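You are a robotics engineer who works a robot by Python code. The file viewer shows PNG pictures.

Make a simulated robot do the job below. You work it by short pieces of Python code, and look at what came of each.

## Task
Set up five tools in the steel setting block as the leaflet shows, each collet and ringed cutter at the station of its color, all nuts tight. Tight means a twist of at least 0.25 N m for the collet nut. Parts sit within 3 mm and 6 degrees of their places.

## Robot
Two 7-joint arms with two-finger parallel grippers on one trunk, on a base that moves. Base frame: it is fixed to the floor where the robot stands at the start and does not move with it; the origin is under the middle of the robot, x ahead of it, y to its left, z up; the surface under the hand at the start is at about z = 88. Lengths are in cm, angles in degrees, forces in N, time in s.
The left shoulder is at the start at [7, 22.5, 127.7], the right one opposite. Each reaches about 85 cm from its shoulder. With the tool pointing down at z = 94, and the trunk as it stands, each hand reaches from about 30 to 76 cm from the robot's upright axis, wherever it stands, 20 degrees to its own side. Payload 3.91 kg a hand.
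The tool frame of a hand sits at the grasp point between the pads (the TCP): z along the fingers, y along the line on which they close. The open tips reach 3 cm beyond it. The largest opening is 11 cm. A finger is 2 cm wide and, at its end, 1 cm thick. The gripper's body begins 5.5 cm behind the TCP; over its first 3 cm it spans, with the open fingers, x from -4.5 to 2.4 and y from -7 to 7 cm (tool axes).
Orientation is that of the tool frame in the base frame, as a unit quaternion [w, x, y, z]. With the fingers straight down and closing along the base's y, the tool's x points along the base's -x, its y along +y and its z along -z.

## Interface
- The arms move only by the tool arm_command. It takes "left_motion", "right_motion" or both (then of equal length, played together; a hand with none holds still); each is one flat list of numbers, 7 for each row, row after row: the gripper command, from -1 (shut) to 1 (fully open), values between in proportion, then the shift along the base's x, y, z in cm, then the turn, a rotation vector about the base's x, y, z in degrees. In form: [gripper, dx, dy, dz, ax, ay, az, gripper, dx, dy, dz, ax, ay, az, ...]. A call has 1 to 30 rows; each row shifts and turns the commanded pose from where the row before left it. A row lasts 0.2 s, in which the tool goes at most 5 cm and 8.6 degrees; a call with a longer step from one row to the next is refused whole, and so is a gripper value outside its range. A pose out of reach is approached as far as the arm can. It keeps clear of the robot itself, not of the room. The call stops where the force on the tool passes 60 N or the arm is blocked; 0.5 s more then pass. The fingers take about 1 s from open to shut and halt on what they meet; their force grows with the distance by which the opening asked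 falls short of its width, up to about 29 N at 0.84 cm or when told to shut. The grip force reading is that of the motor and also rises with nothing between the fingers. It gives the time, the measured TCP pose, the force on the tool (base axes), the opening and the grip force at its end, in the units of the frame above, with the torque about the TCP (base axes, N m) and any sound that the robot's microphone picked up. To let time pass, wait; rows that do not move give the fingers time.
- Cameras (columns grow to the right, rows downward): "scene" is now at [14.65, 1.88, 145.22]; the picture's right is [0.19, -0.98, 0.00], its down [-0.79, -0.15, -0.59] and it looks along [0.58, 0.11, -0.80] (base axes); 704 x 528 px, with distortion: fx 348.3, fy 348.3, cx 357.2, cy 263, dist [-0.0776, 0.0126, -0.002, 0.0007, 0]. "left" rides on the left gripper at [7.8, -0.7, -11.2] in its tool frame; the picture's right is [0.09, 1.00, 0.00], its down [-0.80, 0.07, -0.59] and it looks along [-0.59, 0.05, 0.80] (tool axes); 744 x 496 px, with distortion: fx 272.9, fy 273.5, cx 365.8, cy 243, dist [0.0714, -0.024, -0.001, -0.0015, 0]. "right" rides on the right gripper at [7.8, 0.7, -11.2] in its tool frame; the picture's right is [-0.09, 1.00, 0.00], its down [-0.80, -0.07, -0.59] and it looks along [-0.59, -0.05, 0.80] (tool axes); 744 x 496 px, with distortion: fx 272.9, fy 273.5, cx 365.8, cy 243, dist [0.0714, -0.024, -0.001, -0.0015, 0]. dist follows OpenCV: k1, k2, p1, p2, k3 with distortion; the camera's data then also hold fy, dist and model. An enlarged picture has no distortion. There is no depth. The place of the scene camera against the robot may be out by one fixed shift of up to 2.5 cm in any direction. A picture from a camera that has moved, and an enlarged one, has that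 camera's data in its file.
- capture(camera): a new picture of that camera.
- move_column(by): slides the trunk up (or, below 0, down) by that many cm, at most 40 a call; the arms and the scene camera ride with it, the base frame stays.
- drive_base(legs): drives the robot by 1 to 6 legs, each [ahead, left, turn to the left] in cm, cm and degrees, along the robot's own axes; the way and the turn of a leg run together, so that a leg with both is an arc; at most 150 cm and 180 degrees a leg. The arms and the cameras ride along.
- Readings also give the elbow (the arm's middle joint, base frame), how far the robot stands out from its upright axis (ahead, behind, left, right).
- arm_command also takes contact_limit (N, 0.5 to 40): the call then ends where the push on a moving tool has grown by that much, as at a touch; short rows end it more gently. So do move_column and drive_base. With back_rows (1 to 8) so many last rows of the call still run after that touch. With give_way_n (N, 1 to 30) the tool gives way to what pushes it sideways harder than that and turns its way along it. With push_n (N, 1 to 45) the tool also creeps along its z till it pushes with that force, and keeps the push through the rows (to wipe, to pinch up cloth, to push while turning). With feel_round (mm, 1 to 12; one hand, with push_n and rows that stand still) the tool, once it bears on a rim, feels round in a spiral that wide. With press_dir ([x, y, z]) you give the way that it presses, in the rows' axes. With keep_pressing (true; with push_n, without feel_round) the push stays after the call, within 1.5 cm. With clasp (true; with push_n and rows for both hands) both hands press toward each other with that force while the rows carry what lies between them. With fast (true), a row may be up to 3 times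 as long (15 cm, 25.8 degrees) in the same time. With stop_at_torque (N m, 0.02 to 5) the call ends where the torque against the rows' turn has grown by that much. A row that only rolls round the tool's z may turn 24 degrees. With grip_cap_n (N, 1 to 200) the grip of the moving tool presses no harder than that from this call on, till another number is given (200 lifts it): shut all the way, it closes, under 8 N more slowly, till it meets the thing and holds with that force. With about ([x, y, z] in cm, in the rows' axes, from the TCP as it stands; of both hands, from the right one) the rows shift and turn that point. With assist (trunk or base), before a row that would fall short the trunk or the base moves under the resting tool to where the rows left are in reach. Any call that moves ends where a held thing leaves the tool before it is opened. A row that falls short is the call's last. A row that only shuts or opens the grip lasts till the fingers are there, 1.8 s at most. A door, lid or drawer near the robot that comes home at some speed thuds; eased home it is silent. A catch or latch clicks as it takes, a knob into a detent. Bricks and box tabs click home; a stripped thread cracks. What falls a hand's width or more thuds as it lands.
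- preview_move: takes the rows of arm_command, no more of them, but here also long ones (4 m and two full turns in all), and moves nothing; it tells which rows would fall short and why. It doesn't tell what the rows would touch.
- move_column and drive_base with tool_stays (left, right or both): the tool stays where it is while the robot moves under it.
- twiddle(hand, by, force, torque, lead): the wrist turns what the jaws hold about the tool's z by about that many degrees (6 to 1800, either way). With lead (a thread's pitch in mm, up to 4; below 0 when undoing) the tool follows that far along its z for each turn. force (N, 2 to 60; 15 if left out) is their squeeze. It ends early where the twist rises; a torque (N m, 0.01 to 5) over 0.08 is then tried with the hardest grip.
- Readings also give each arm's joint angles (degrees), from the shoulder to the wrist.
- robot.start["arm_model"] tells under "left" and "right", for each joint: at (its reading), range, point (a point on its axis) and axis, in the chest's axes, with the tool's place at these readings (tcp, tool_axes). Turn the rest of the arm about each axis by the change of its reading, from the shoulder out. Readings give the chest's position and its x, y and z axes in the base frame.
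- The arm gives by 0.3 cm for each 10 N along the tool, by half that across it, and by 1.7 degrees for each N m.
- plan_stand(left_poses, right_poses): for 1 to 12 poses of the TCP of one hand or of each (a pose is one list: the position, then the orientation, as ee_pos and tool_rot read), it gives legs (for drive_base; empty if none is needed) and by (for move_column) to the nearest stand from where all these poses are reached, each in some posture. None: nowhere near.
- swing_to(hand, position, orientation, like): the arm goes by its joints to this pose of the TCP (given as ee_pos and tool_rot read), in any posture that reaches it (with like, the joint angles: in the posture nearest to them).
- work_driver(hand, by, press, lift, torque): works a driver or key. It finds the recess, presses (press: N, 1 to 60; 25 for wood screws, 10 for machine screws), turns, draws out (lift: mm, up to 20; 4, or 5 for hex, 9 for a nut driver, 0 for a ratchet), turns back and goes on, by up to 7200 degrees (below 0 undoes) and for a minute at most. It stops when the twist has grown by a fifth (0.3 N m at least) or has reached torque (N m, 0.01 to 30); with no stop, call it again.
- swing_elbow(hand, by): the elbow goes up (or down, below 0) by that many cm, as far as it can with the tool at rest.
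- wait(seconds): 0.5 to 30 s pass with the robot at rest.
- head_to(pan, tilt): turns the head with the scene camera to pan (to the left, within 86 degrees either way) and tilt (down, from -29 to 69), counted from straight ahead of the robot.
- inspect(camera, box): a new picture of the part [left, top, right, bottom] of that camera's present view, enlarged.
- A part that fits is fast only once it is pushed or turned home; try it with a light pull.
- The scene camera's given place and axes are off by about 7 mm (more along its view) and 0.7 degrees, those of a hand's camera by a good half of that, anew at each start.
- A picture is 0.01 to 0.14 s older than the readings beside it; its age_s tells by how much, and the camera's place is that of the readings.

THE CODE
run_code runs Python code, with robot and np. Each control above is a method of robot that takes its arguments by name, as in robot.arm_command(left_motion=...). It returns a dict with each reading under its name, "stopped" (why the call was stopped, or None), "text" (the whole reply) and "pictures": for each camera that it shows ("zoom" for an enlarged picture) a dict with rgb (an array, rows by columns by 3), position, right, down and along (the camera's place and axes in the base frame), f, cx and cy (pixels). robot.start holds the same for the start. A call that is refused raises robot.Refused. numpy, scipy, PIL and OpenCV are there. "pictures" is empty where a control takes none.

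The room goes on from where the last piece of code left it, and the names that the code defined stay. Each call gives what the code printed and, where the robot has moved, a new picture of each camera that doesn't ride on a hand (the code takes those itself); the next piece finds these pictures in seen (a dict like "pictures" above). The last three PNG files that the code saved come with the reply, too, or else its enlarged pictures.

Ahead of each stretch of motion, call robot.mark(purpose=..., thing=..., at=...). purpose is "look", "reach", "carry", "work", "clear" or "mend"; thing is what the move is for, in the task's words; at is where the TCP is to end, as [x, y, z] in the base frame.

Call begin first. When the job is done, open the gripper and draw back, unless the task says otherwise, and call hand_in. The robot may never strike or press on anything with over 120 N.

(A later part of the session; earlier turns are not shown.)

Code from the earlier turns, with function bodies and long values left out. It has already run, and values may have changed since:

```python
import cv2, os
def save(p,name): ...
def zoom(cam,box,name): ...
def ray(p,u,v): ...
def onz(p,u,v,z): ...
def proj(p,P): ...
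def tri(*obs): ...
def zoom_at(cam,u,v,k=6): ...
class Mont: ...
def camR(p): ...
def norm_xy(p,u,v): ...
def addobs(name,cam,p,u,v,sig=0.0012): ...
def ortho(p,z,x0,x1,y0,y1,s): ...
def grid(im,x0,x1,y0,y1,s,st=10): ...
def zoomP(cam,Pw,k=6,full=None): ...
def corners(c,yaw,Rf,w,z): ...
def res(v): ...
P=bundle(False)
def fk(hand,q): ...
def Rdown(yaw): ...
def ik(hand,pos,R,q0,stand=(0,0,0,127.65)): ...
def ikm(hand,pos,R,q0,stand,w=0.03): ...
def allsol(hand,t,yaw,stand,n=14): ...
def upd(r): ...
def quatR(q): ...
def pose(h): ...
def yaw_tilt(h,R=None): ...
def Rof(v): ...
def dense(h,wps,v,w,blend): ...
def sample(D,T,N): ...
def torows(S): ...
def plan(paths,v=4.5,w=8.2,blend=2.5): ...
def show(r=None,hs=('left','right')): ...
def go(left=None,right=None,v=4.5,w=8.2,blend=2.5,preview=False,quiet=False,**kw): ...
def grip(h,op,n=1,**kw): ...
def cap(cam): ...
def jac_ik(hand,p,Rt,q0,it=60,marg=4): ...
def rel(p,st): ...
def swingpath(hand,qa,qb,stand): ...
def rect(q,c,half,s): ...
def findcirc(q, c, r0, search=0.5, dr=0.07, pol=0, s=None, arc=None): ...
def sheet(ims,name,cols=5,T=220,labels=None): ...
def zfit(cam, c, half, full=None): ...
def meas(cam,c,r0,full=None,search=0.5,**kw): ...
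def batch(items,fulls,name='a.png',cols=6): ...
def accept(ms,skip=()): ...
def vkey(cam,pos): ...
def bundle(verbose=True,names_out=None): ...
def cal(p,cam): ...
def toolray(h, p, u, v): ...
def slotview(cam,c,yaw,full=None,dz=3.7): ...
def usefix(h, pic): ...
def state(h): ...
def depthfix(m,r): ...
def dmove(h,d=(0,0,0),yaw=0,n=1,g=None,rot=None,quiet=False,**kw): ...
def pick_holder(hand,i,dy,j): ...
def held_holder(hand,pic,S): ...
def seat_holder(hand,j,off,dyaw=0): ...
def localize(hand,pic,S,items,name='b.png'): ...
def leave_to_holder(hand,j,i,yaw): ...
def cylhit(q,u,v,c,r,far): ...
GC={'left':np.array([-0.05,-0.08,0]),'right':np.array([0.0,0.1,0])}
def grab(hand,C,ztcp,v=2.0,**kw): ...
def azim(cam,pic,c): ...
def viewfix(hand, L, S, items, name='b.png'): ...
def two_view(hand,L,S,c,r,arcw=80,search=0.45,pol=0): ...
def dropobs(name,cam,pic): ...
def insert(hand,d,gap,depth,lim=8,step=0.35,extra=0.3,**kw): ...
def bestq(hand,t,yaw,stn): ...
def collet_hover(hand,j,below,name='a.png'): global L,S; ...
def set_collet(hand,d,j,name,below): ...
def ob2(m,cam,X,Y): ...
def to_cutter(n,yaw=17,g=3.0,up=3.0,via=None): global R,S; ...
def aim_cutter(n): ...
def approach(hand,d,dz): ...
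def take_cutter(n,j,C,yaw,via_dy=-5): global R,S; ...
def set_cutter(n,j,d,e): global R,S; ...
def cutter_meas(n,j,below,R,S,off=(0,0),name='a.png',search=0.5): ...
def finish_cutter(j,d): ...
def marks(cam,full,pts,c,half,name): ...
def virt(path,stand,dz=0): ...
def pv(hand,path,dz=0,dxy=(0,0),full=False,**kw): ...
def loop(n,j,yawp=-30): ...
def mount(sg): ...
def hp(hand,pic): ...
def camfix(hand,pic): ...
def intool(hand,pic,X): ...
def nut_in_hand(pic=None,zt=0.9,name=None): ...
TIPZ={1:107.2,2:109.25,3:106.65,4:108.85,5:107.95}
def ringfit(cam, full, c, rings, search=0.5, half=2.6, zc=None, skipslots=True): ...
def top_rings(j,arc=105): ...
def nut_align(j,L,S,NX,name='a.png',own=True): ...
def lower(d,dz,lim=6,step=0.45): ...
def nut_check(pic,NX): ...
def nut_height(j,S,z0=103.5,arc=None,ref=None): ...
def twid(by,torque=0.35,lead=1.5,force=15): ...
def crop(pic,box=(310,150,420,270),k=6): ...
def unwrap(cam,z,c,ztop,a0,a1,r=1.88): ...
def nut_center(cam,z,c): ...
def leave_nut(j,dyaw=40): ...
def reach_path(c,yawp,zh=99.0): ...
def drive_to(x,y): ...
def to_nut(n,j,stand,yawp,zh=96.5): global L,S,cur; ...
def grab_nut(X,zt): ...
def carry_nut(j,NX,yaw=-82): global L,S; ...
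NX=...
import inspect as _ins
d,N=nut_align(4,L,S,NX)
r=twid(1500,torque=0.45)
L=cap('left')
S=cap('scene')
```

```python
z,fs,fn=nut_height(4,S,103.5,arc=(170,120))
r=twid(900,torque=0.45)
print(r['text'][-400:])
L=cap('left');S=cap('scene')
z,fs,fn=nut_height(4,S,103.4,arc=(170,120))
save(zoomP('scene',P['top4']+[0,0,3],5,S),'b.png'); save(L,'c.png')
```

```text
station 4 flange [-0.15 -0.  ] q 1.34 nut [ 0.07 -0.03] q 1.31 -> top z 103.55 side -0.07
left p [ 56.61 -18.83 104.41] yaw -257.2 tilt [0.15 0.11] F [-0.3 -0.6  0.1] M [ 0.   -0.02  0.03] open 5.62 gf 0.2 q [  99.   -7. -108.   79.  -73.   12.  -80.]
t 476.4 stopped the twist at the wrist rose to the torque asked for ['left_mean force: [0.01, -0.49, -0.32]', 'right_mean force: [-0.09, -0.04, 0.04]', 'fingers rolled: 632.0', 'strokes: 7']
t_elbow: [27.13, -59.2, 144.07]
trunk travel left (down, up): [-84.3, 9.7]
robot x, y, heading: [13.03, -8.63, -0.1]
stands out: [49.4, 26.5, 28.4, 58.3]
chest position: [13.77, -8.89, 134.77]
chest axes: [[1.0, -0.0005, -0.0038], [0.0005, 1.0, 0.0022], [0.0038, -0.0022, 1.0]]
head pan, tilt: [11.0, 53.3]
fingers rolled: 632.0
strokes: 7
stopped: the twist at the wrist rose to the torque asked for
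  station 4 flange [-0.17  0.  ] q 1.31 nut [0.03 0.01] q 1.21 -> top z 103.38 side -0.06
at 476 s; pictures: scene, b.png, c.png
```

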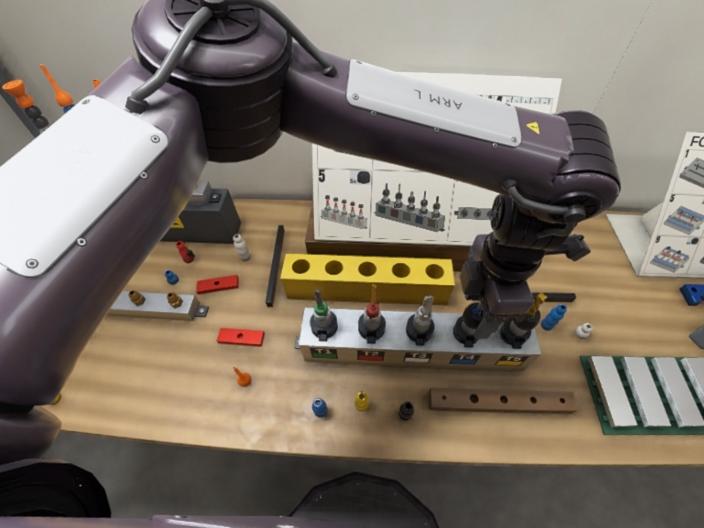

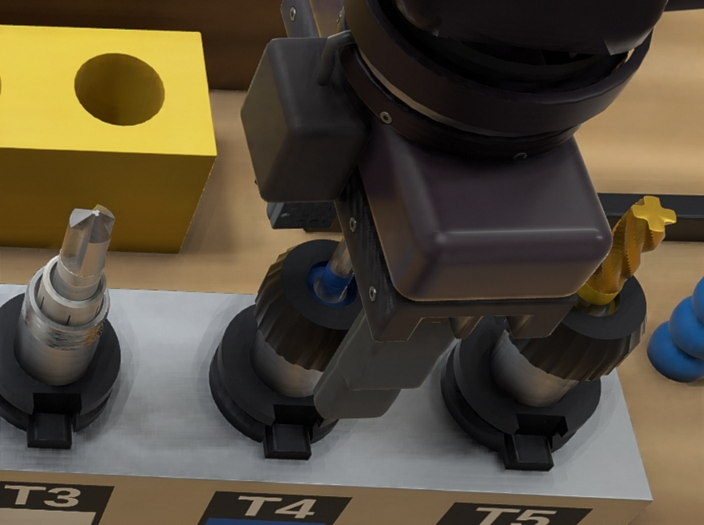

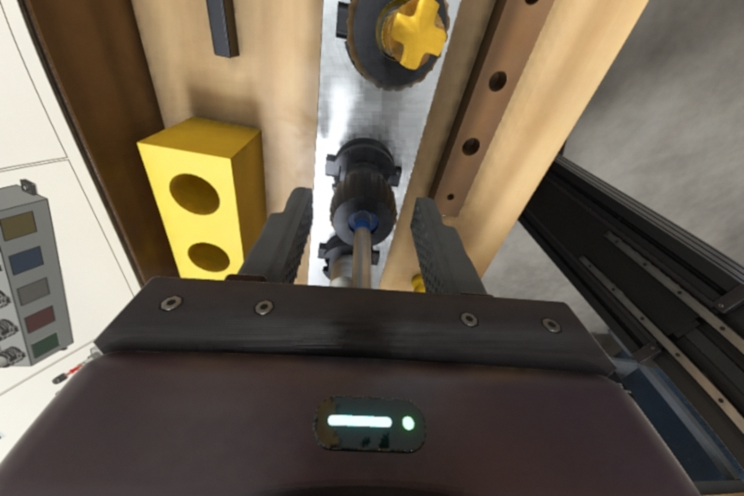

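```python
print([ (j['range']) for j in robot.start['arm_model']['left']['joints']] if 'joints' in robot.start['arm_model']['left'] else robot.start['arm_model']['left'])
r=robot.preview_move(left_motion=[-1,0,0,0,0,0,-4]*4); print(r['text'][:600])
z0=zoomP('scene',P['top4']+[0,0,0.5],6,S); 
c0=nut_center('scene',z0,np.r_[P['top4'][:2]+[-0.1,0],103.38]) if False else None
save(z0,'a.png')
```

```text
{'at': [-13.78, 142.03, 44.11, 116.88, -77.78, 52.41, 150.46], 'range': [[-66.0, 170.0], [-23.0, 147.0], [-147.0, 147.0], [2.0, 144.0], [-84.0, 84.0], [-115.0, 115.0], [-172.0, 172.0]], 'point': [[6.6, 15.42, 0.05], [6.6, 22.42, 0.05], [8.26, 27.95, 6.95], [13.75, 39.76, 23.55], [32.72, 18.49, 21.54], [37.91, 21.42, 17.0], [37.94, 21.43, 11.5]], 'axis': [[0.0, -1.0, -0.0006], [0.972, 0.0002, -0.2351], [-0.1853, -0.6148, -0.7666], [0.5727, 0.5664, -0.5926], [-0.5263, -0.3003, -0.7955], [-0.4931, 0.87, -0.0022], [-0.0055, -0.0006, 1.0]], 'slides': [False, False, False, False, False, False, False], 'tcp': [38.02, 21.44, -2.0], 'tool_axes': [[-1.0, 0.0, -0.0055], [0.0, 1.0, 0.0006], [0.0055, 0.0006, -1.0]]}
every row is in reach
at 476 s; pictures: scene, a.png
```

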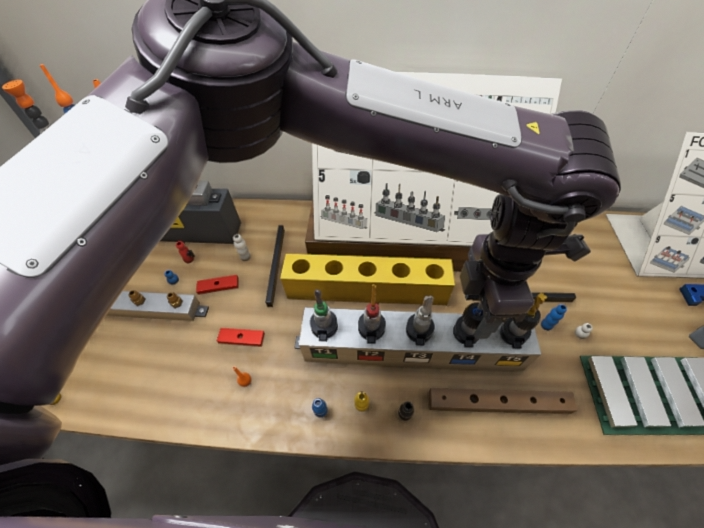

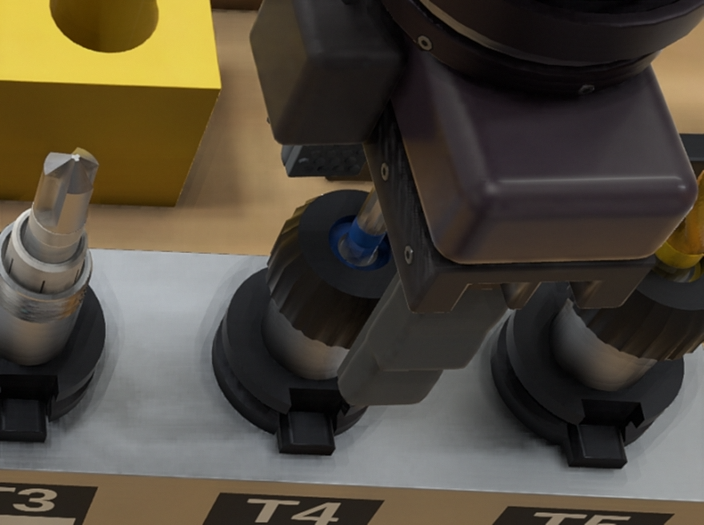

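```python
robot.mark(purpose='work',thing='collet nut at T4 (check twist)',at=[56.6,-18.8,104.4])
r=grip('left',0)
z1=zoomP('scene',P['top4']+[0,0,0.5],6)
y0=state('left')[3]
r=upd(robot.arm_command(left_motion=[-1,0,0,0,0,0,-1.0]*14,stop_at_torque=0.3)); show(r,['left']); print('turned',state('left')[3]-y0)
z2=zoomP('scene',P['top4']+[0,0,0.5],6)
c=np.r_[P['top4'][:2]+[-0.13,0.0],103.38]
ims=[unwrap('scene',zz,c,103.38,100,200) for zz in (z0,z1,z2)]
from PIL import Image
Image.fromarray(cv2.resize(np.vstack(ims),None,fx=2,fy=2)).save('a.png'); save(z2,'b.png')
```

```text
left p [ 56.61 -18.83 104.44] yaw -257.1 tilt [0.02 0.1 ] F [ 0.4 -1.6  2.6] M [ 0.02 -0.02  0.04] open 3.6 gf 29.3 q [  99.   -7. -108.   80.  -73.   12.  -80.]
t 477.6 stopped None ['left_mean force: [-0.12, -0.56, 0.87]', 'right_mean force: [0.04, 0.11, -0.06]', "left joints allow a turn about the tool's z of: [110.0, -250.0]"]
left p [ 56.62 -18.83 104.44] yaw -259.3 tilt [0.09 0.04] F [ 0.6  1.2 -0.3] M [-0.03 -0.03  0.06] open 3.6 gf 29.2 q [ 101.   -8. -111.   80.  -70.   14.  -81.]
t 478.8 stopped stopped in row 5 (left hand): the torque grew by the amount asked; the commanded pose is now the measured one ["left joints allow a turn about the tool's z of: [110.0, -260.0]", 'stopped in row 5 (left hand): the torque grew by the amount asked; the commanded pose is now the measured one']
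turned -2.2014244744967755
at 479 s; pictures: scene, a.png, b.png
```

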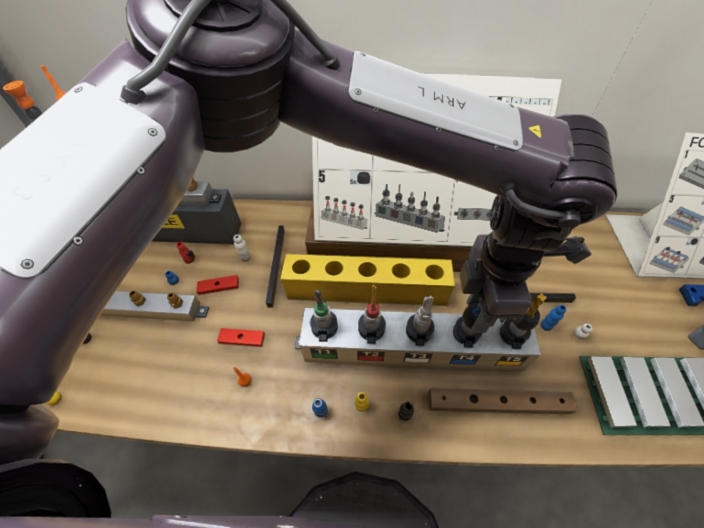

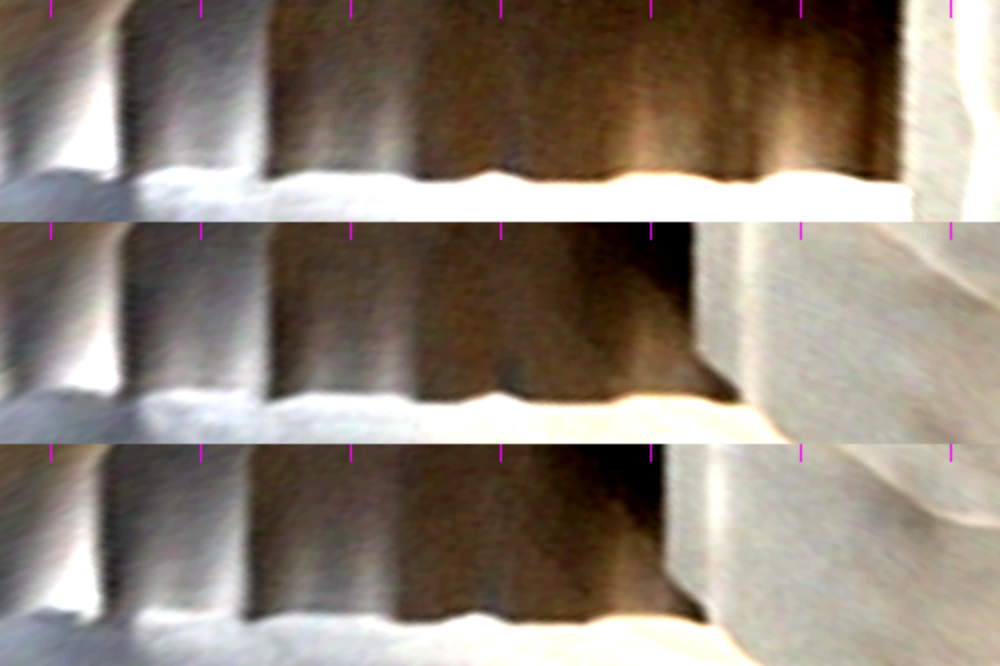

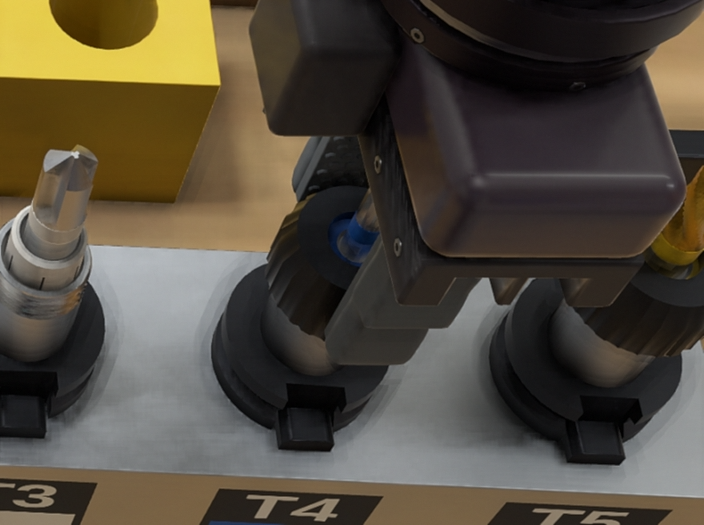

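```python
def topview(cam,z,c,h,half=3.0,n=500):
    q=cal(z,cam); g=np.linspace(-half,half,n); Y,X=np.meshgrid(-g,-g); 
    W=np.c_[c[0]+X.ravel(),c[1]+Y.ravel(),np.full(n*n,h)]
    uv=proj(q,W).reshape(n,n,2).astype(np.float32); im=cv2.remap(np.ascontiguousarray(z['rgb']).astype(np.uint8),uv[...,0],uv[...,1],cv2.INTER_CUBIC).astype(float)
    return np.clip((im/255)**0.55*330-30,0,255).astype(np.uint8)
ims=[topview('scene',zz,c,98.05) for zz in (z0,z1,z2)]
for im in ims:
    for x in (250,300,350): im[330::6,x]=[255,0,255]
Image.fromarray(np.hstack([im[250:,100:450] for im in ims]).repeat(1,0)).resize((1575,375)).save('a.png')
g=[cv2.cvtColor(im,cv2.COLOR_RGB2GRAY) for im in ims]
Image.fromarray(np.dstack([g[1],g[2],g[2]])).resize((1000,1000)).save('b.png')
```

```text
at 479 s; pictures: a.png, b.png
```

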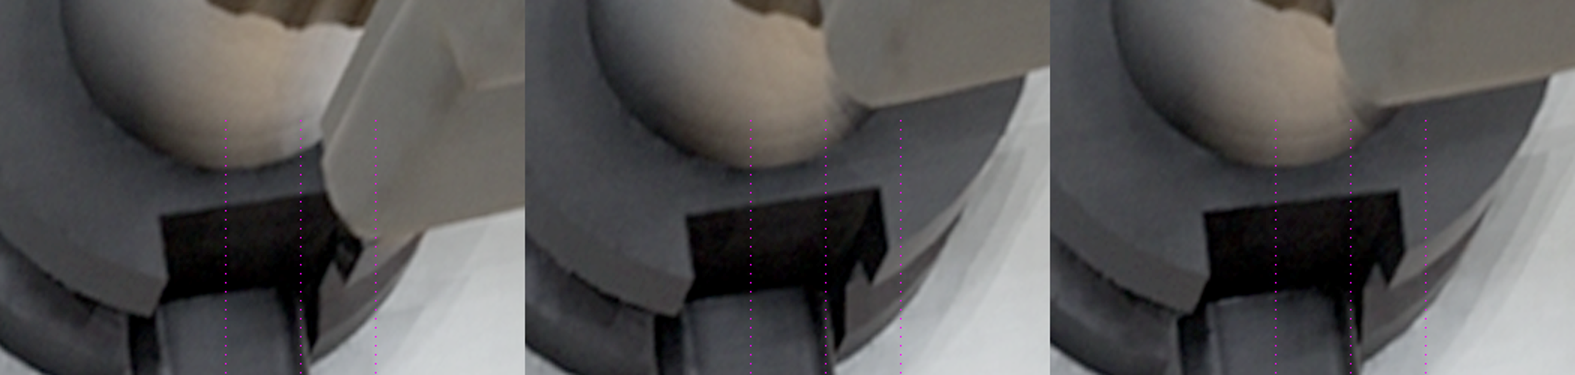

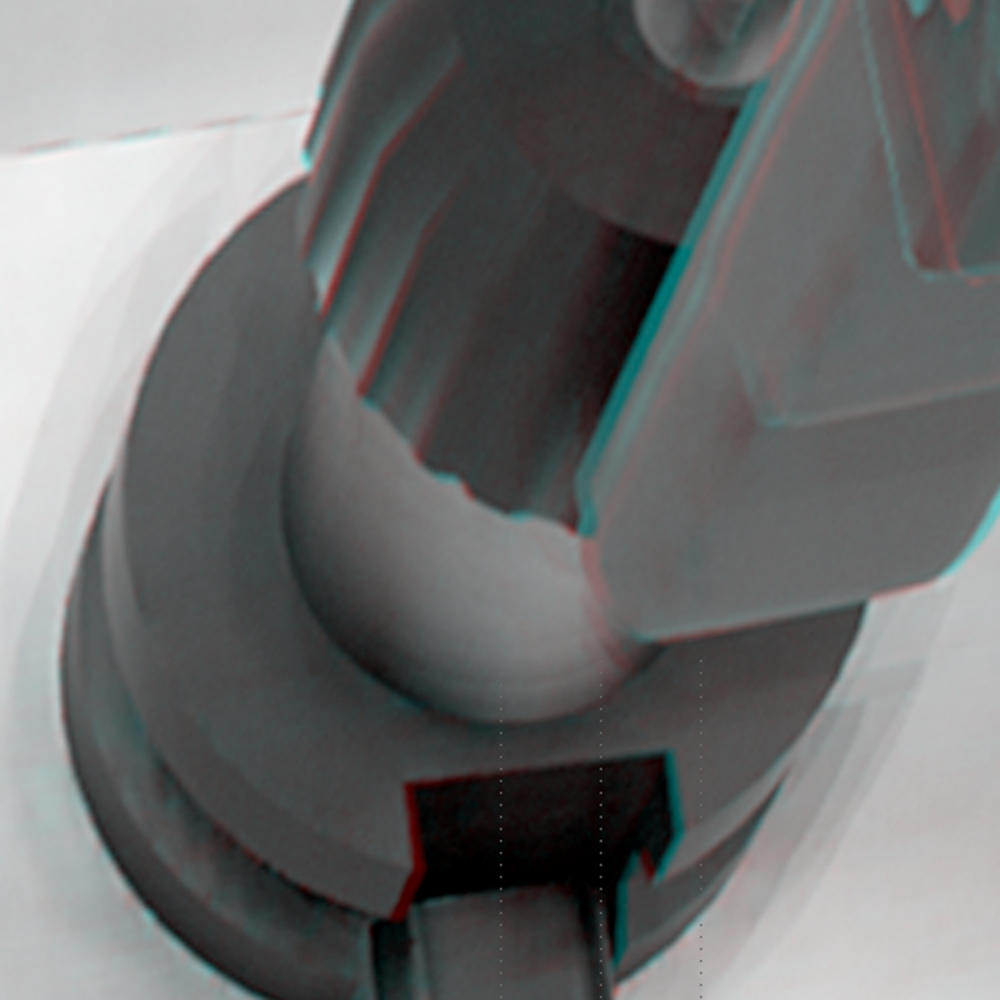

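```python
r=leave_nut(4,dyaw=60)
print(state('left'), P['nutC'])
X=to_nut('nutC',3,(14,-1),-40)
print(X)
```

```text
left p [ 56.65 -18.89 104.48] yaw -259.4 tilt [0.12 0.08] F [-0.3 -0.1 -0.2] M [-0.01 -0.02  0.01] open 5.4 gf 0.1 q [ 101.   -8. -111.   80.  -70.   15.  -81.]
t 479.9 stopped None ['left_mean force: [-0.33, 0.86, -0.21]', 'right_mean force: [-0.14, -0.35, -0.39]', "left joints allow a turn about the tool's z of: [110.0, -260.0]"]
left p [ 53.62 -15.82 114.27] yaw -199.3 tilt [-0.01 -0.05] F [-0.2 -0.4  0.1] M [0.01 0.03 0.03] open 5.4 gf 0.1 q [ 118.    0. -107.   97.  -69.   25.  -12.]
t 482.4 stopped None ["left joints allow a turn about the tool's z of: [180.0, -190.0]"]
[  53.62  -15.82  114.27 -199.34   -0.01   -0.05    5.4 ] [59.2  62.94 90.8 ]
base [13.96, -0.57, 0.1] t 484.0 None
   24 rows; left hand would fall short: row 14, 15 (row 14: joint 3, 5 at its end (1 is at the shoulder); short by 3.2 cm and 8.0 degrees; ano
None
at 484 s; pictures: scene
```

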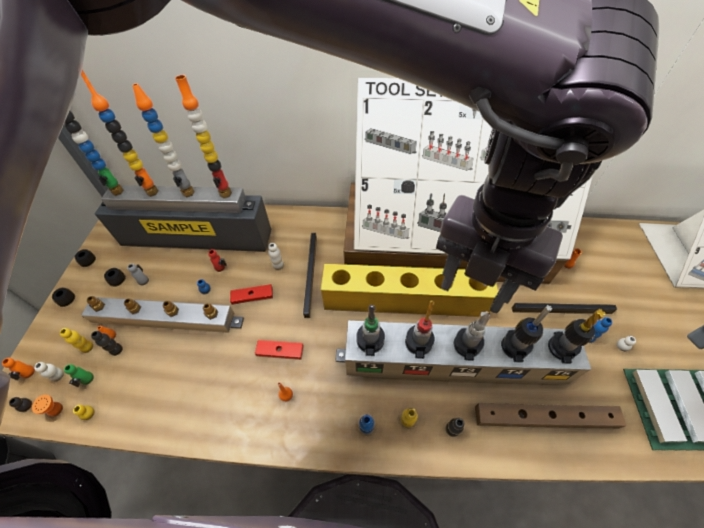

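```python
c=P['nutC']; s0=state('left'); y0=s0[3]; yawp=-40
def mk(dx1,z1,dx2,z2,f1=0.5,f2=0.88,yawp=-40):
    return [dict(p=[c[0]+dx1,max(c[1]-34,s0[1]+18),z1],yaw=y0+(yawp-y0)*f1,b=8),dict(p=[c[0]+dx2,c[1]-13,z2],yaw=y0+(yawp-y0)*f2,b=6),dict(p=[c[0]-0.5,c[1]-1.2,101.0],yaw=yawp,g=5.1,b=2),dict(p=[c[0],c[1],96.5],v=3)]
for a in [(-10,113.8,-4,107),(-5,113.8,-2,107),(-2,113,-1,106),(-5,112,-2,105),(0,113,0,106),(-5,113.8,-2,107,0.7,0.95),(-10,113.8,-4,107,0.75,1.0)]:
    print(a); t=pv('left',mk(*a)+[dict(p=[c[0],c[1],91.7])])
print(t)
```

```text
(-10, 113.8, -4, 107)
   24 rows; left hand would fall short: row 14, 15 (row 14: joint 3, 5 at its end (1 is at the shoulder); short by 3.2 cm and 8.0 degrees; ano
(-5, 113.8, -2, 107)
   24 rows; every row is in reach
(-2, 113, -1, 106)
   24 rows; every row is in reach
(-5, 112, -2, 105)
   24 rows; every row is in reach
(0, 113, 0, 106)
   24 rows; every row is in reach
(-5, 113.8, -2, 107, 0.7, 0.95)
   25 rows; every row is in reach
(-10, 113.8, -4, 107, 0.75, 1.0)
   27 rows; left hand would fall short: row 17, 18 (row 17: joint 3, 5 at its end (1 is at the shoulder); short by 0.7 cm and 1.0 degrees; ano
left hand would fall short: row 17, 18 (row 17: joint 3, 5 at its end (1 is at the shoulder); short by 0.7 cm and 1.0 degrees; another posture of the arm reaches the last pose; with assist the robot looks for a place from which the rows are in reach)
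at 484 s; pictures: scene
```

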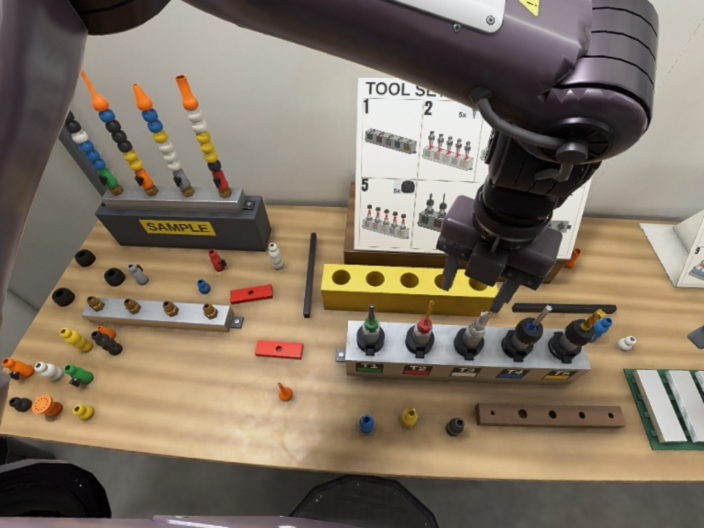

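```python
def nut_path(n,yawp,dx1=-4.5,dx2=-2,zh=96.5):
    c=P[n]; s0=state('left'); y0=s0[3]
    return [dict(p=[c[0]+dx1,max(c[1]-34,s0[1]+18),113.8],yaw=y0+(yawp-y0)*0.5,b=8),dict(p=[c[0]+dx2,c[1]-13,107],yaw=y0+(yawp-y0)*0.88,b=6),dict(p=[c[0]-0.5,c[1]-1.2,101.0],yaw=yawp,g=5.1,b=2),dict(p=[c[0],c[1],zh],v=3)]
def hover_nut(n,path):
    global L
    c=P[n]; t=pv('left',path+[dict(p=[c[0],c[1],91.7])])
    if 'every row' not in t: return None
    r=go(left=path); L=cap('left'); save(L,'c.png')
    if r['stopped']: return None
    m=meas('left',np.r_[c[:2],90.8],0.81,L,dr=0.04,pol=1,search=0.7); m2=meas('left',m['C'],1.595*m['r']/0.813,L,dr=0.02,search=0.15); C=depthfix(m2,1.595); X=intool('left',L,C)
    print(m['C'],m['r'],m2['r'],C,'in tool',X,intool('left',L,depthfix(m,0.813))); save(zoomP('left',C,4,L),'a.png'); return X
robot.mark(purpose='reach',thing='collet nut for T3',at=[59.2,62.94,91.7])
X=hover_nut('nutC',nut_path('nutC',-40)); print(X, GC['left'])
```

```text
24 rows; every row is in reach
left p [59.06 62.56 96.46] yaw -40.0 tilt [ 0.04 -0.02] F [0.2 0.2 0.4] M [0. 0. 0.] open 5.1 gf 0.0 q [  91.   64. -126.   48.  -62.   23.   40.]
t 489.8 stopped None ["left joints allow a turn about the tool's z of: [220.0, -150.0]"]
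[59.08 62.83 90.8 ] 0.8172097721737548 1.6047125523818715 [59.04 62.85 90.9 ] in tool [0.27 0.31 5.68] [0.26 0.31 5.69]
[0.27 0.31 5.68] [-0.07  0.    0.  ]
at 490 s; pictures: scene, c.png, a.png
```

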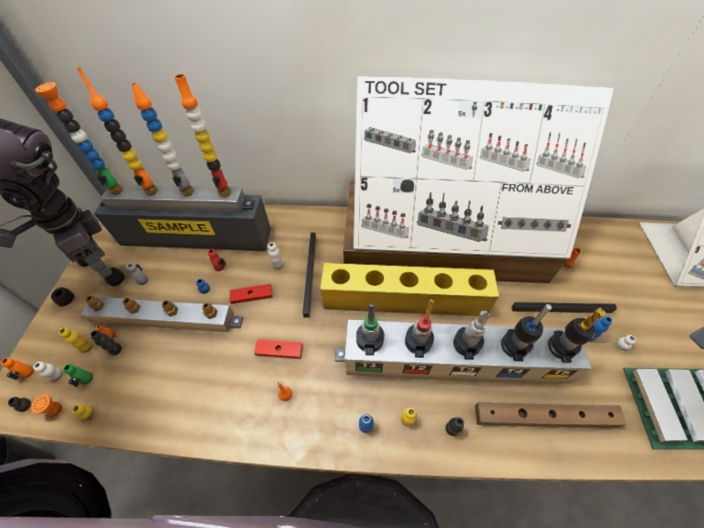

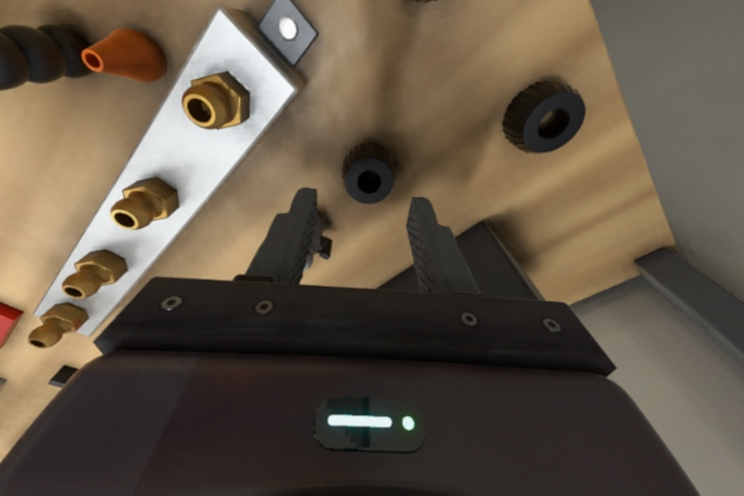

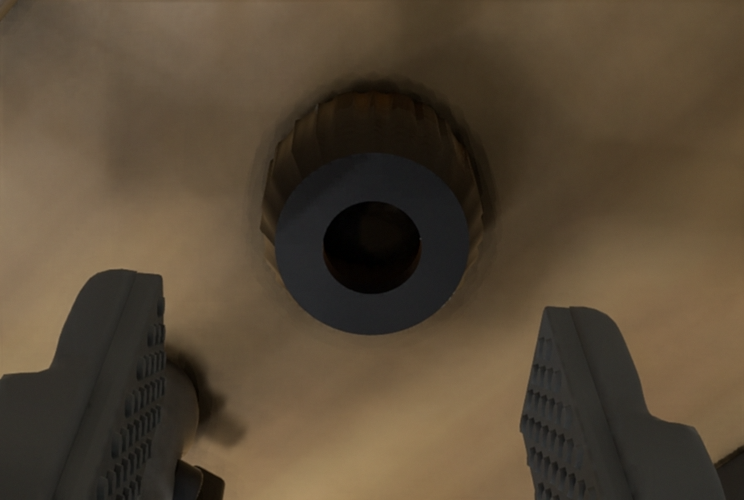

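```python
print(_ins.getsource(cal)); 
q=cal(L,'left'); print(q.keys() if isinstance(q,dict) else type(q))
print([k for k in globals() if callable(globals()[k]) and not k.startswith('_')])
```

```text
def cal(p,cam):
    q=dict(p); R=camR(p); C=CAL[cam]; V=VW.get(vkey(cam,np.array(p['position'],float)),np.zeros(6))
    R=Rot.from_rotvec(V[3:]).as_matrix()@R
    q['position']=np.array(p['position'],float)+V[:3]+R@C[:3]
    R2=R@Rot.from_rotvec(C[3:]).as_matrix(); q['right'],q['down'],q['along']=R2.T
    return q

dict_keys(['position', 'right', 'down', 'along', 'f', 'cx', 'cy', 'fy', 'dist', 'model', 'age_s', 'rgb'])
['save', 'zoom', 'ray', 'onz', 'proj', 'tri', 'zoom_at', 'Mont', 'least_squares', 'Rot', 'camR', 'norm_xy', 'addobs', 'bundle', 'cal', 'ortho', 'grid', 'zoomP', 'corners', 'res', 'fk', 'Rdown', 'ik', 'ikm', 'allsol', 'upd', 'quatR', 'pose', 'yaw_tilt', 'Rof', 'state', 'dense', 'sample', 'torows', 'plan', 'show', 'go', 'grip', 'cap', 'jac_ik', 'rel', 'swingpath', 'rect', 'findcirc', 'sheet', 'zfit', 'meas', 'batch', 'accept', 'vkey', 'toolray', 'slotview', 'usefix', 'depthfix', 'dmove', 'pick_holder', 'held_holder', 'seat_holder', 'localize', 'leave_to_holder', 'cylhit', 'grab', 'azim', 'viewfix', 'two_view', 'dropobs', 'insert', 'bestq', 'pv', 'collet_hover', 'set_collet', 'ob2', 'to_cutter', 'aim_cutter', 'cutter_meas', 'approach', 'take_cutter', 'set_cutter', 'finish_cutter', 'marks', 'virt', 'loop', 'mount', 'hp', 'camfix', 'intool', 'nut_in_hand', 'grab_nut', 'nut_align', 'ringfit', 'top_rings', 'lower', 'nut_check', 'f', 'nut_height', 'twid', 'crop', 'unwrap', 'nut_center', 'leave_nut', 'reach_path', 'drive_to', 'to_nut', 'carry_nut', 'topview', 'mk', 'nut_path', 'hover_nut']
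at 490 s; pictures: none, as the robot has not moved
```

```python
for uv in [(303,85),(250,147),(200,207)]:
    W=onz(q,uv[0],uv[1],90.9) if onz.__code__.co_argcount==4 else onz(q,uv,90.9)
    print(W, intool('left',L,np.ravel(W))-[0.34,0.31,0])
```

```text
[52.58 63.05 90.9 ] [ 5.01 -3.99  5.67]
[53.15 58.24 90.9 ] [ 1.48 -7.31  5.65]
[54.   52.32 90.9 ] [ -2.97 -11.31   5.63]
at 490 s; pictures: none, as the robot has not moved
```

```python
NX=grab_nut(X,0.95); print(NX)
s0=state('left'); j=3; T=P['top3']; yaw=-82; zh=TIPZ[j]+1.2+2.4+NX[2]
def cpath(j,NX,yaw=-82,dx=-4):
    s0=state('left'); T=P['top%d'%j]; zh=TIPZ[j]+1.2+2.4+NX[2]
    return [dict(p=s0[:3]+[0,0,4],v=2.0,b=0.8),dict(p=s0[:3]+[-1,-2,9],b=3),dict(p=[s0[0]+dx,s0[1]-22,108],b=6),dict(p=[T[0]-3,T[1]+20,114.6],yaw=yaw+5,b=5),dict(p=[T[0]-1.0,T[1]+2.0,114.2],yaw=yaw,b=1.5),dict(p=[T[0],T[1],zh],v=2.5)]
path=cpath(3,NX)
t=pv('left',path+[dict(p=[T[0],T[1],104.2])],v=4)
```

```text
left p [59.05 62.93 91.74] yaw -40.0 tilt [0.07 0.07] F [-1.   0.   0.6] M [0.01 0.02 0.01] open 3.67 gf 28.3 q [  81.   59. -125.   39.  -56.   28.   41.]
t 492.2 stopped None ['left_mean force: [-0.17, -0.02, 0.06]', 'right_mean force: [0.04, -0.07, -0.15]', "left joints allow a turn about the tool's z of: [220.0, -170.0]"]
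 nut top in tool [-0.02 -0.02  0.97] by outer edge [-0.02 -0.02  0.98] r 0.811 1.594
[-0.02 -0.02  0.97]
   26 rows; every row is in reach
at 492 s; pictures: scene, a.png
```

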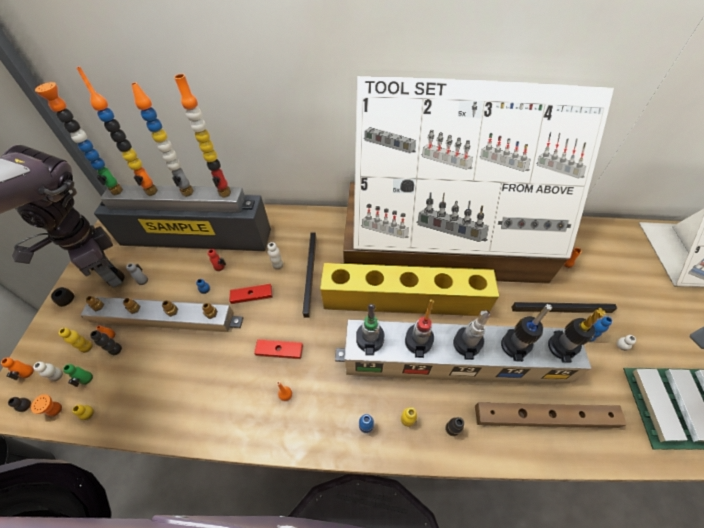

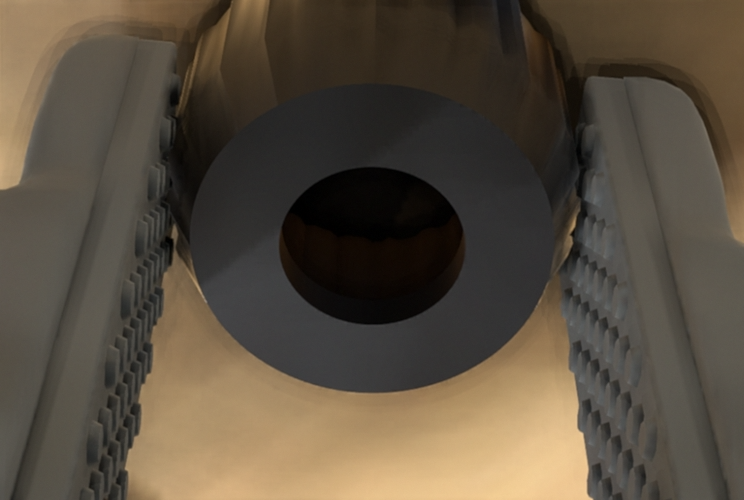

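```python
def carry2(j,NX,path):
    global L,S
    T=P['top%d'%j]
    robot.mark(purpose='carry',thing='collet nut to station T%d'%j,at=[T[0],T[1],104.7])
    r=go(left=path,v=4)
    if r['stopped']: return None
    L=cap('left'); S=cap('scene'); NX2=nut_in_hand(L,zt=NX[2]); d,N=nut_align(j,L,S,NX2,'b.png'); save(zoomP('left',T+[0,0,4],4,L),'c.png'); return d,N,NX2
d,N,NX=carry2(3,NX,path)
save(zoomP('scene',P['top3']+[0,0,5],6,S),'a.png')
```

```text
left p [ 55.54 -10.72 111.41] yaw -81.8 tilt [0.13 0.01] F [-0.1 -0.2 -0.5] M [-0.01 -0.02  0.  ] open 3.63 gf 29.4 q [ 115.   -6. -111.   90.  -66.   25.  105.]
t 498.1 stopped None ["left joints allow a turn about the tool's z of: [130.0, -70.0]"]
 nut top in tool [-0.01 -0.02  0.96] by outer edge [-0.03 -0.02  0.99] r 0.814 1.590
  hand fit [-0.08  0.02] q 1.38
  hand fit [-0.06  0.02] q 2.05
  nut by hand [ 55.46 -10.79 110.25] shift [ 0.07 -0.01  0.01]
  scene fit [ 0.04 -0.04] q 1.18 nut by scene [ 55.49 -10.82 110.25] q 1.50
 nut [ 55.46 -10.79 110.28] DELTA holder [-0.02 -0.15 -8.55] collet [ 0.01 -0.19] tilt [0.25 0.08]
at 498 s; pictures: scene, b.png, c.png, a.png
```

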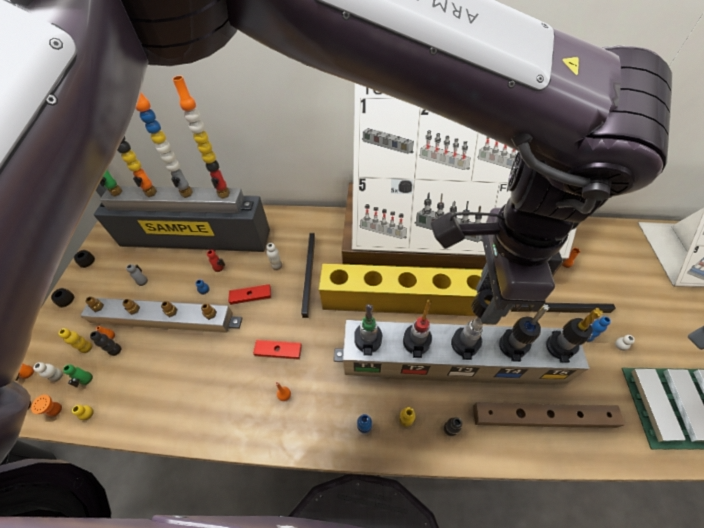

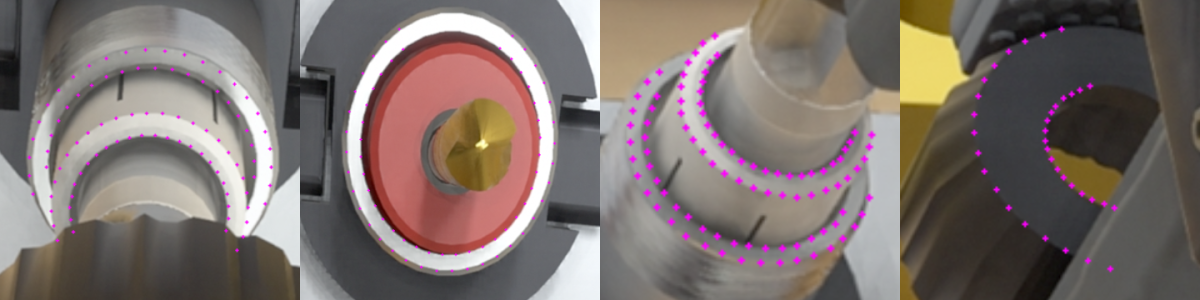

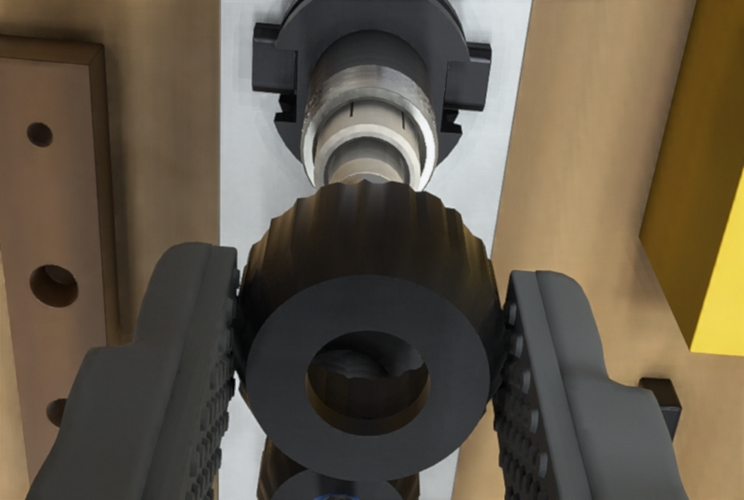

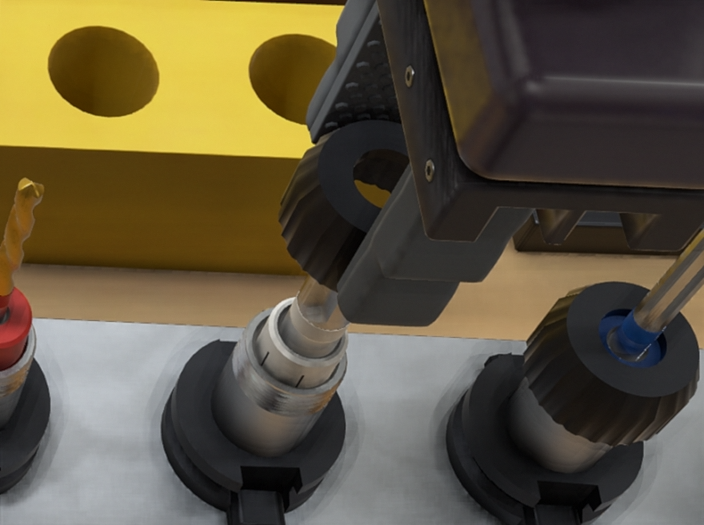

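```python
r=lower((-0.01,-0.16), N[2]-107.4)
L=cap('left');S=cap('scene'); nut_check(L,NX); d,N=nut_align(3,L,S,NX,own=False)
save(zoomP('scene',P['top3']+[0,0,4],6,S),'b.png'); save(zoomP('left',N,5,L),'c.png')
```

```text
left p [ 55.58 -10.86 108.39] yaw -81.8 tilt [0.09 0.04] F [-0.4  0.5 -1.4] M [-0.02  0.01  0.02] open 3.63 gf 28.9 q [ 112.   -8. -113.   89.  -65.   22.  105.]
t 499.8 stopped None ["left joints allow a turn about the tool's z of: [120.0, -70.0]"]
 went down 3.02 of 2.88
  nut shift in the grip [0. 0. 0.] q 2.04
  hand fit [0.   0.04] q 1.83
  nut by hand [ 55.43 -10.94 107.41] shift [ 0.   -0.03 -0.  ]
  scene fit [-0.06  0.03] q 1.29 nut by scene [ 55.6  -11.04 107.41] q 1.39
 nut [ 55.43 -10.95 107.65] DELTA holder [ 0.    0.01 -5.91] collet [ 0.03 -0.02] tilt [0.29 0.09]
at 500 s; pictures: scene, a.png, b.png, c.png
```

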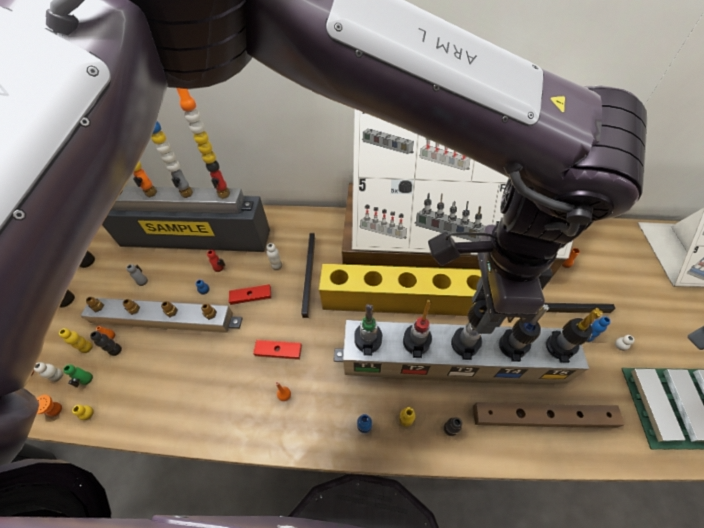

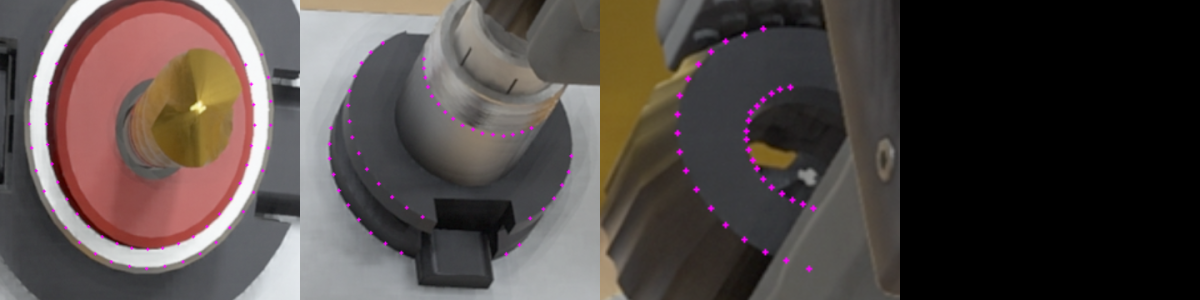

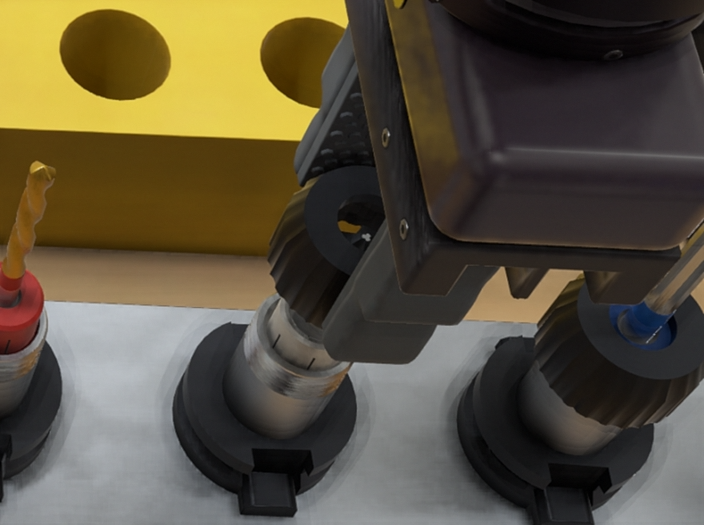

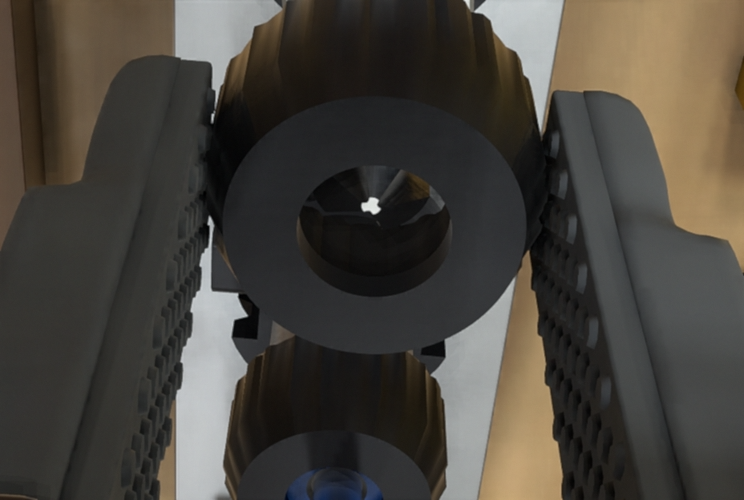

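```python
r=lower((0.0,0.0),4.3,lim=5,step=0.3)
L=cap('left');S=cap('scene'); nut_check(L,NX); d,N=nut_align(3,L,S,NX,own=False)
save(zoomP('scene',P['top3']+[0,0,3],6,S),'b.png'); save(zoomP('left',N,5,L),'c.png')
```

```text
left p [ 55.56 -10.99 104.66] yaw -81.8 tilt [0.13 0.01] F [-0.6  0.7 -1.7] M [-0.03 -0.04  0.02] open 3.63 gf 29.1 q [ 108.   -9. -116.   88.  -62.   19.  105.]
t 503.1 stopped stopped in row 14 (left hand): the force on the tool changed by as much as was asked; the commanded pose now lies on the row's line, as far along as the tool got ["left joints allow a turn about the tool's z of: [110.0, -70.0]", "stopped in row 14 (left hand): the force on the tool changed by as much as was asked; the commanded pose now lies on the row's line, as far along as the tool got"]
 went down 3.73 of 4.30
  nut shift in the grip [0. 0. 0.] q 1.74
  hand fit [ 0.01 -0.03] q 1.62
  nut by hand [ 55.39 -10.9  103.77] shift [-0.01  0.03  0.  ]
  scene fit [-0.1   0.03] q 1.33 nut by scene [ 55.52 -10.97 103.77] q 1.17
 nut [ 55.39 -10.91 103.95] DELTA holder [ 0.04 -0.03 -2.22] collet [ 0.07 -0.07] tilt [0.17 0.09]
at 503 s; pictures: scene, a.png, b.png, c.png
```

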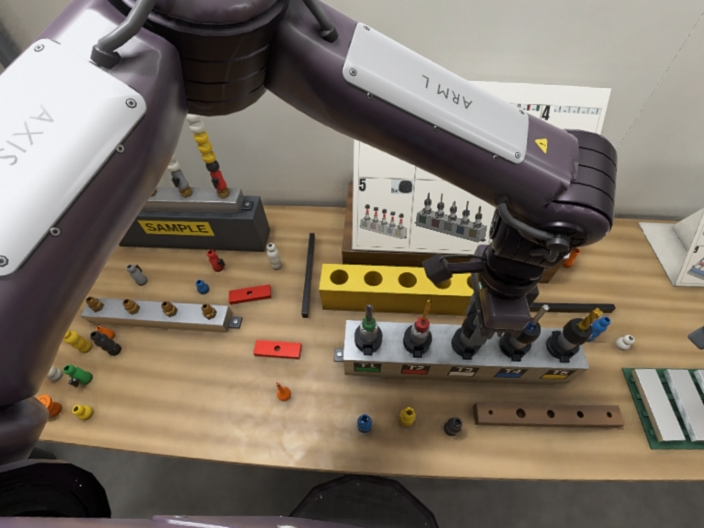

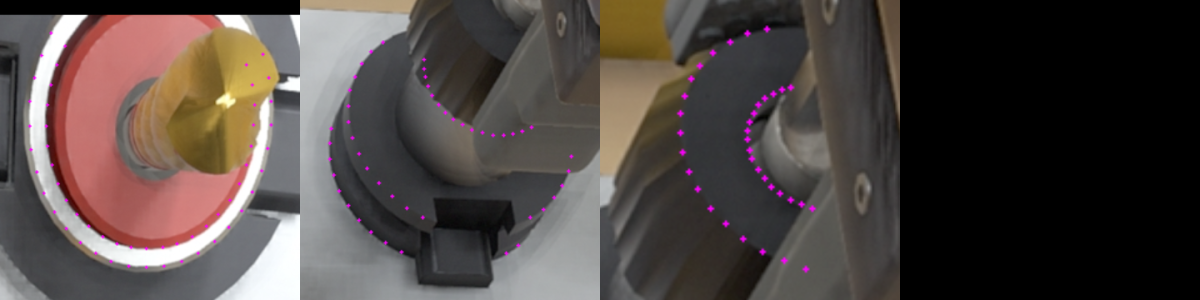

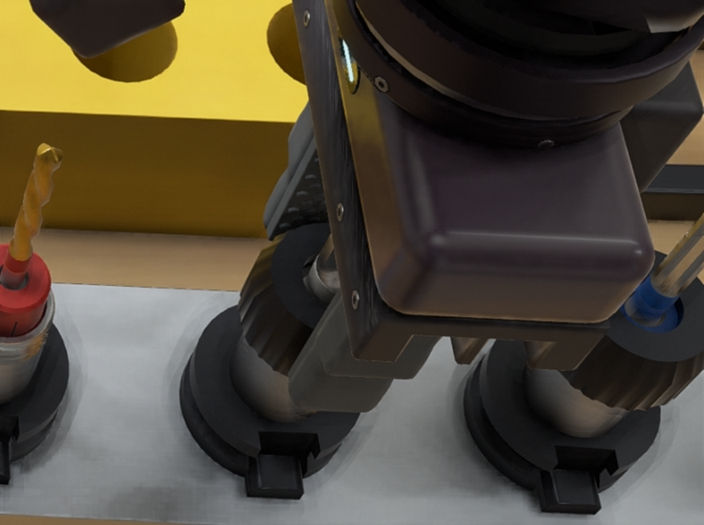

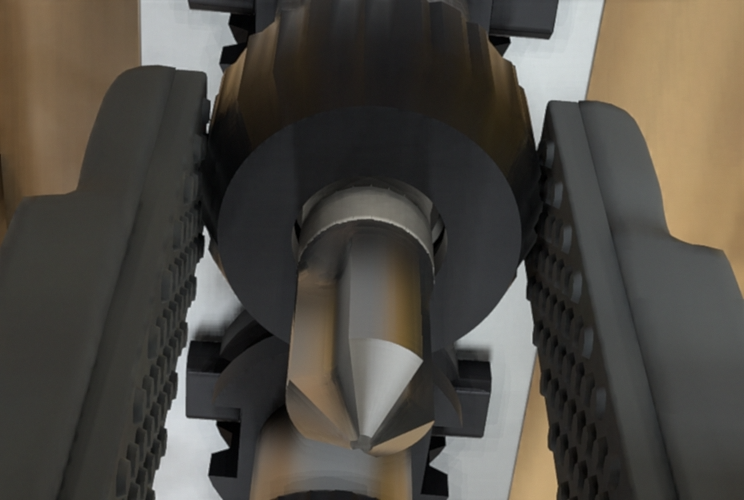

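```python
def screw_on(j):
    global L,S
    s0=state('left'); robot.mark(purpose='work',thing='collet nut at T%d'%j,at=[s0[0],s0[1],s0[2]-0.5])
    for k in range(3):
        r=twid(1500,torque=0.45)
        S=cap('scene'); z,fs,fn=nut_height(j,S,103.45,arc=(170,120))
        if r['stopped'] or z>103.85 or z<103.25: break
    L=cap('left'); save(zoomP('scene',P['top%d'%j]+[0,0,3],5,S),'b.png'); save(L,'c.png'); return r
r=screw_on(3)
```

```text
left p [ 55.47 -10.9  104.45] yaw -162.1 tilt [0.   0.28] F [ 0.2  0.2 -0.5] M [ 0.01 -0.03  0.  ] open 5.55 gf 0.0 q [  95.   -5. -103.   84.  -77.    7.   16.]
t 570.1 stopped None ['left_mean force: [0.16, 0.1, -0.1]', 'right_mean force: [0.08, 0.17, 0.26]', 'fingers rolled: 740.0', 'strokes: 8']
  station 3 flange [-0.13  0.04] q 1.35 nut [ 0.05 -0.06] q 1.17 -> top z 103.51 side -0.10
left p [ 55.57 -10.8  104.51] yaw -281.4 tilt [-0.08  0.82] F [ 0.9  0.6 -0.3] M [-0.01  0.    0.02] open 5.62 gf 0.1 q [ 102.   -6. -110.   85.  -69.   14. -100.]
t 623.2 stopped the twist at the wrist rose to the torque asked for ['left_mean force: [-0.17, -0.16, -0.11]', 'right_mean force: [-0.21, -0.16, -0.16]', 'fingers rolled: 659.0', 'strokes: 7']
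  station 3 flange [-0.11  0.02] q 1.36 nut [ 0.03 -0.05] q 1.05 -> top z 103.48 side -0.11
at 623 s; pictures: scene, b.png, c.png
```

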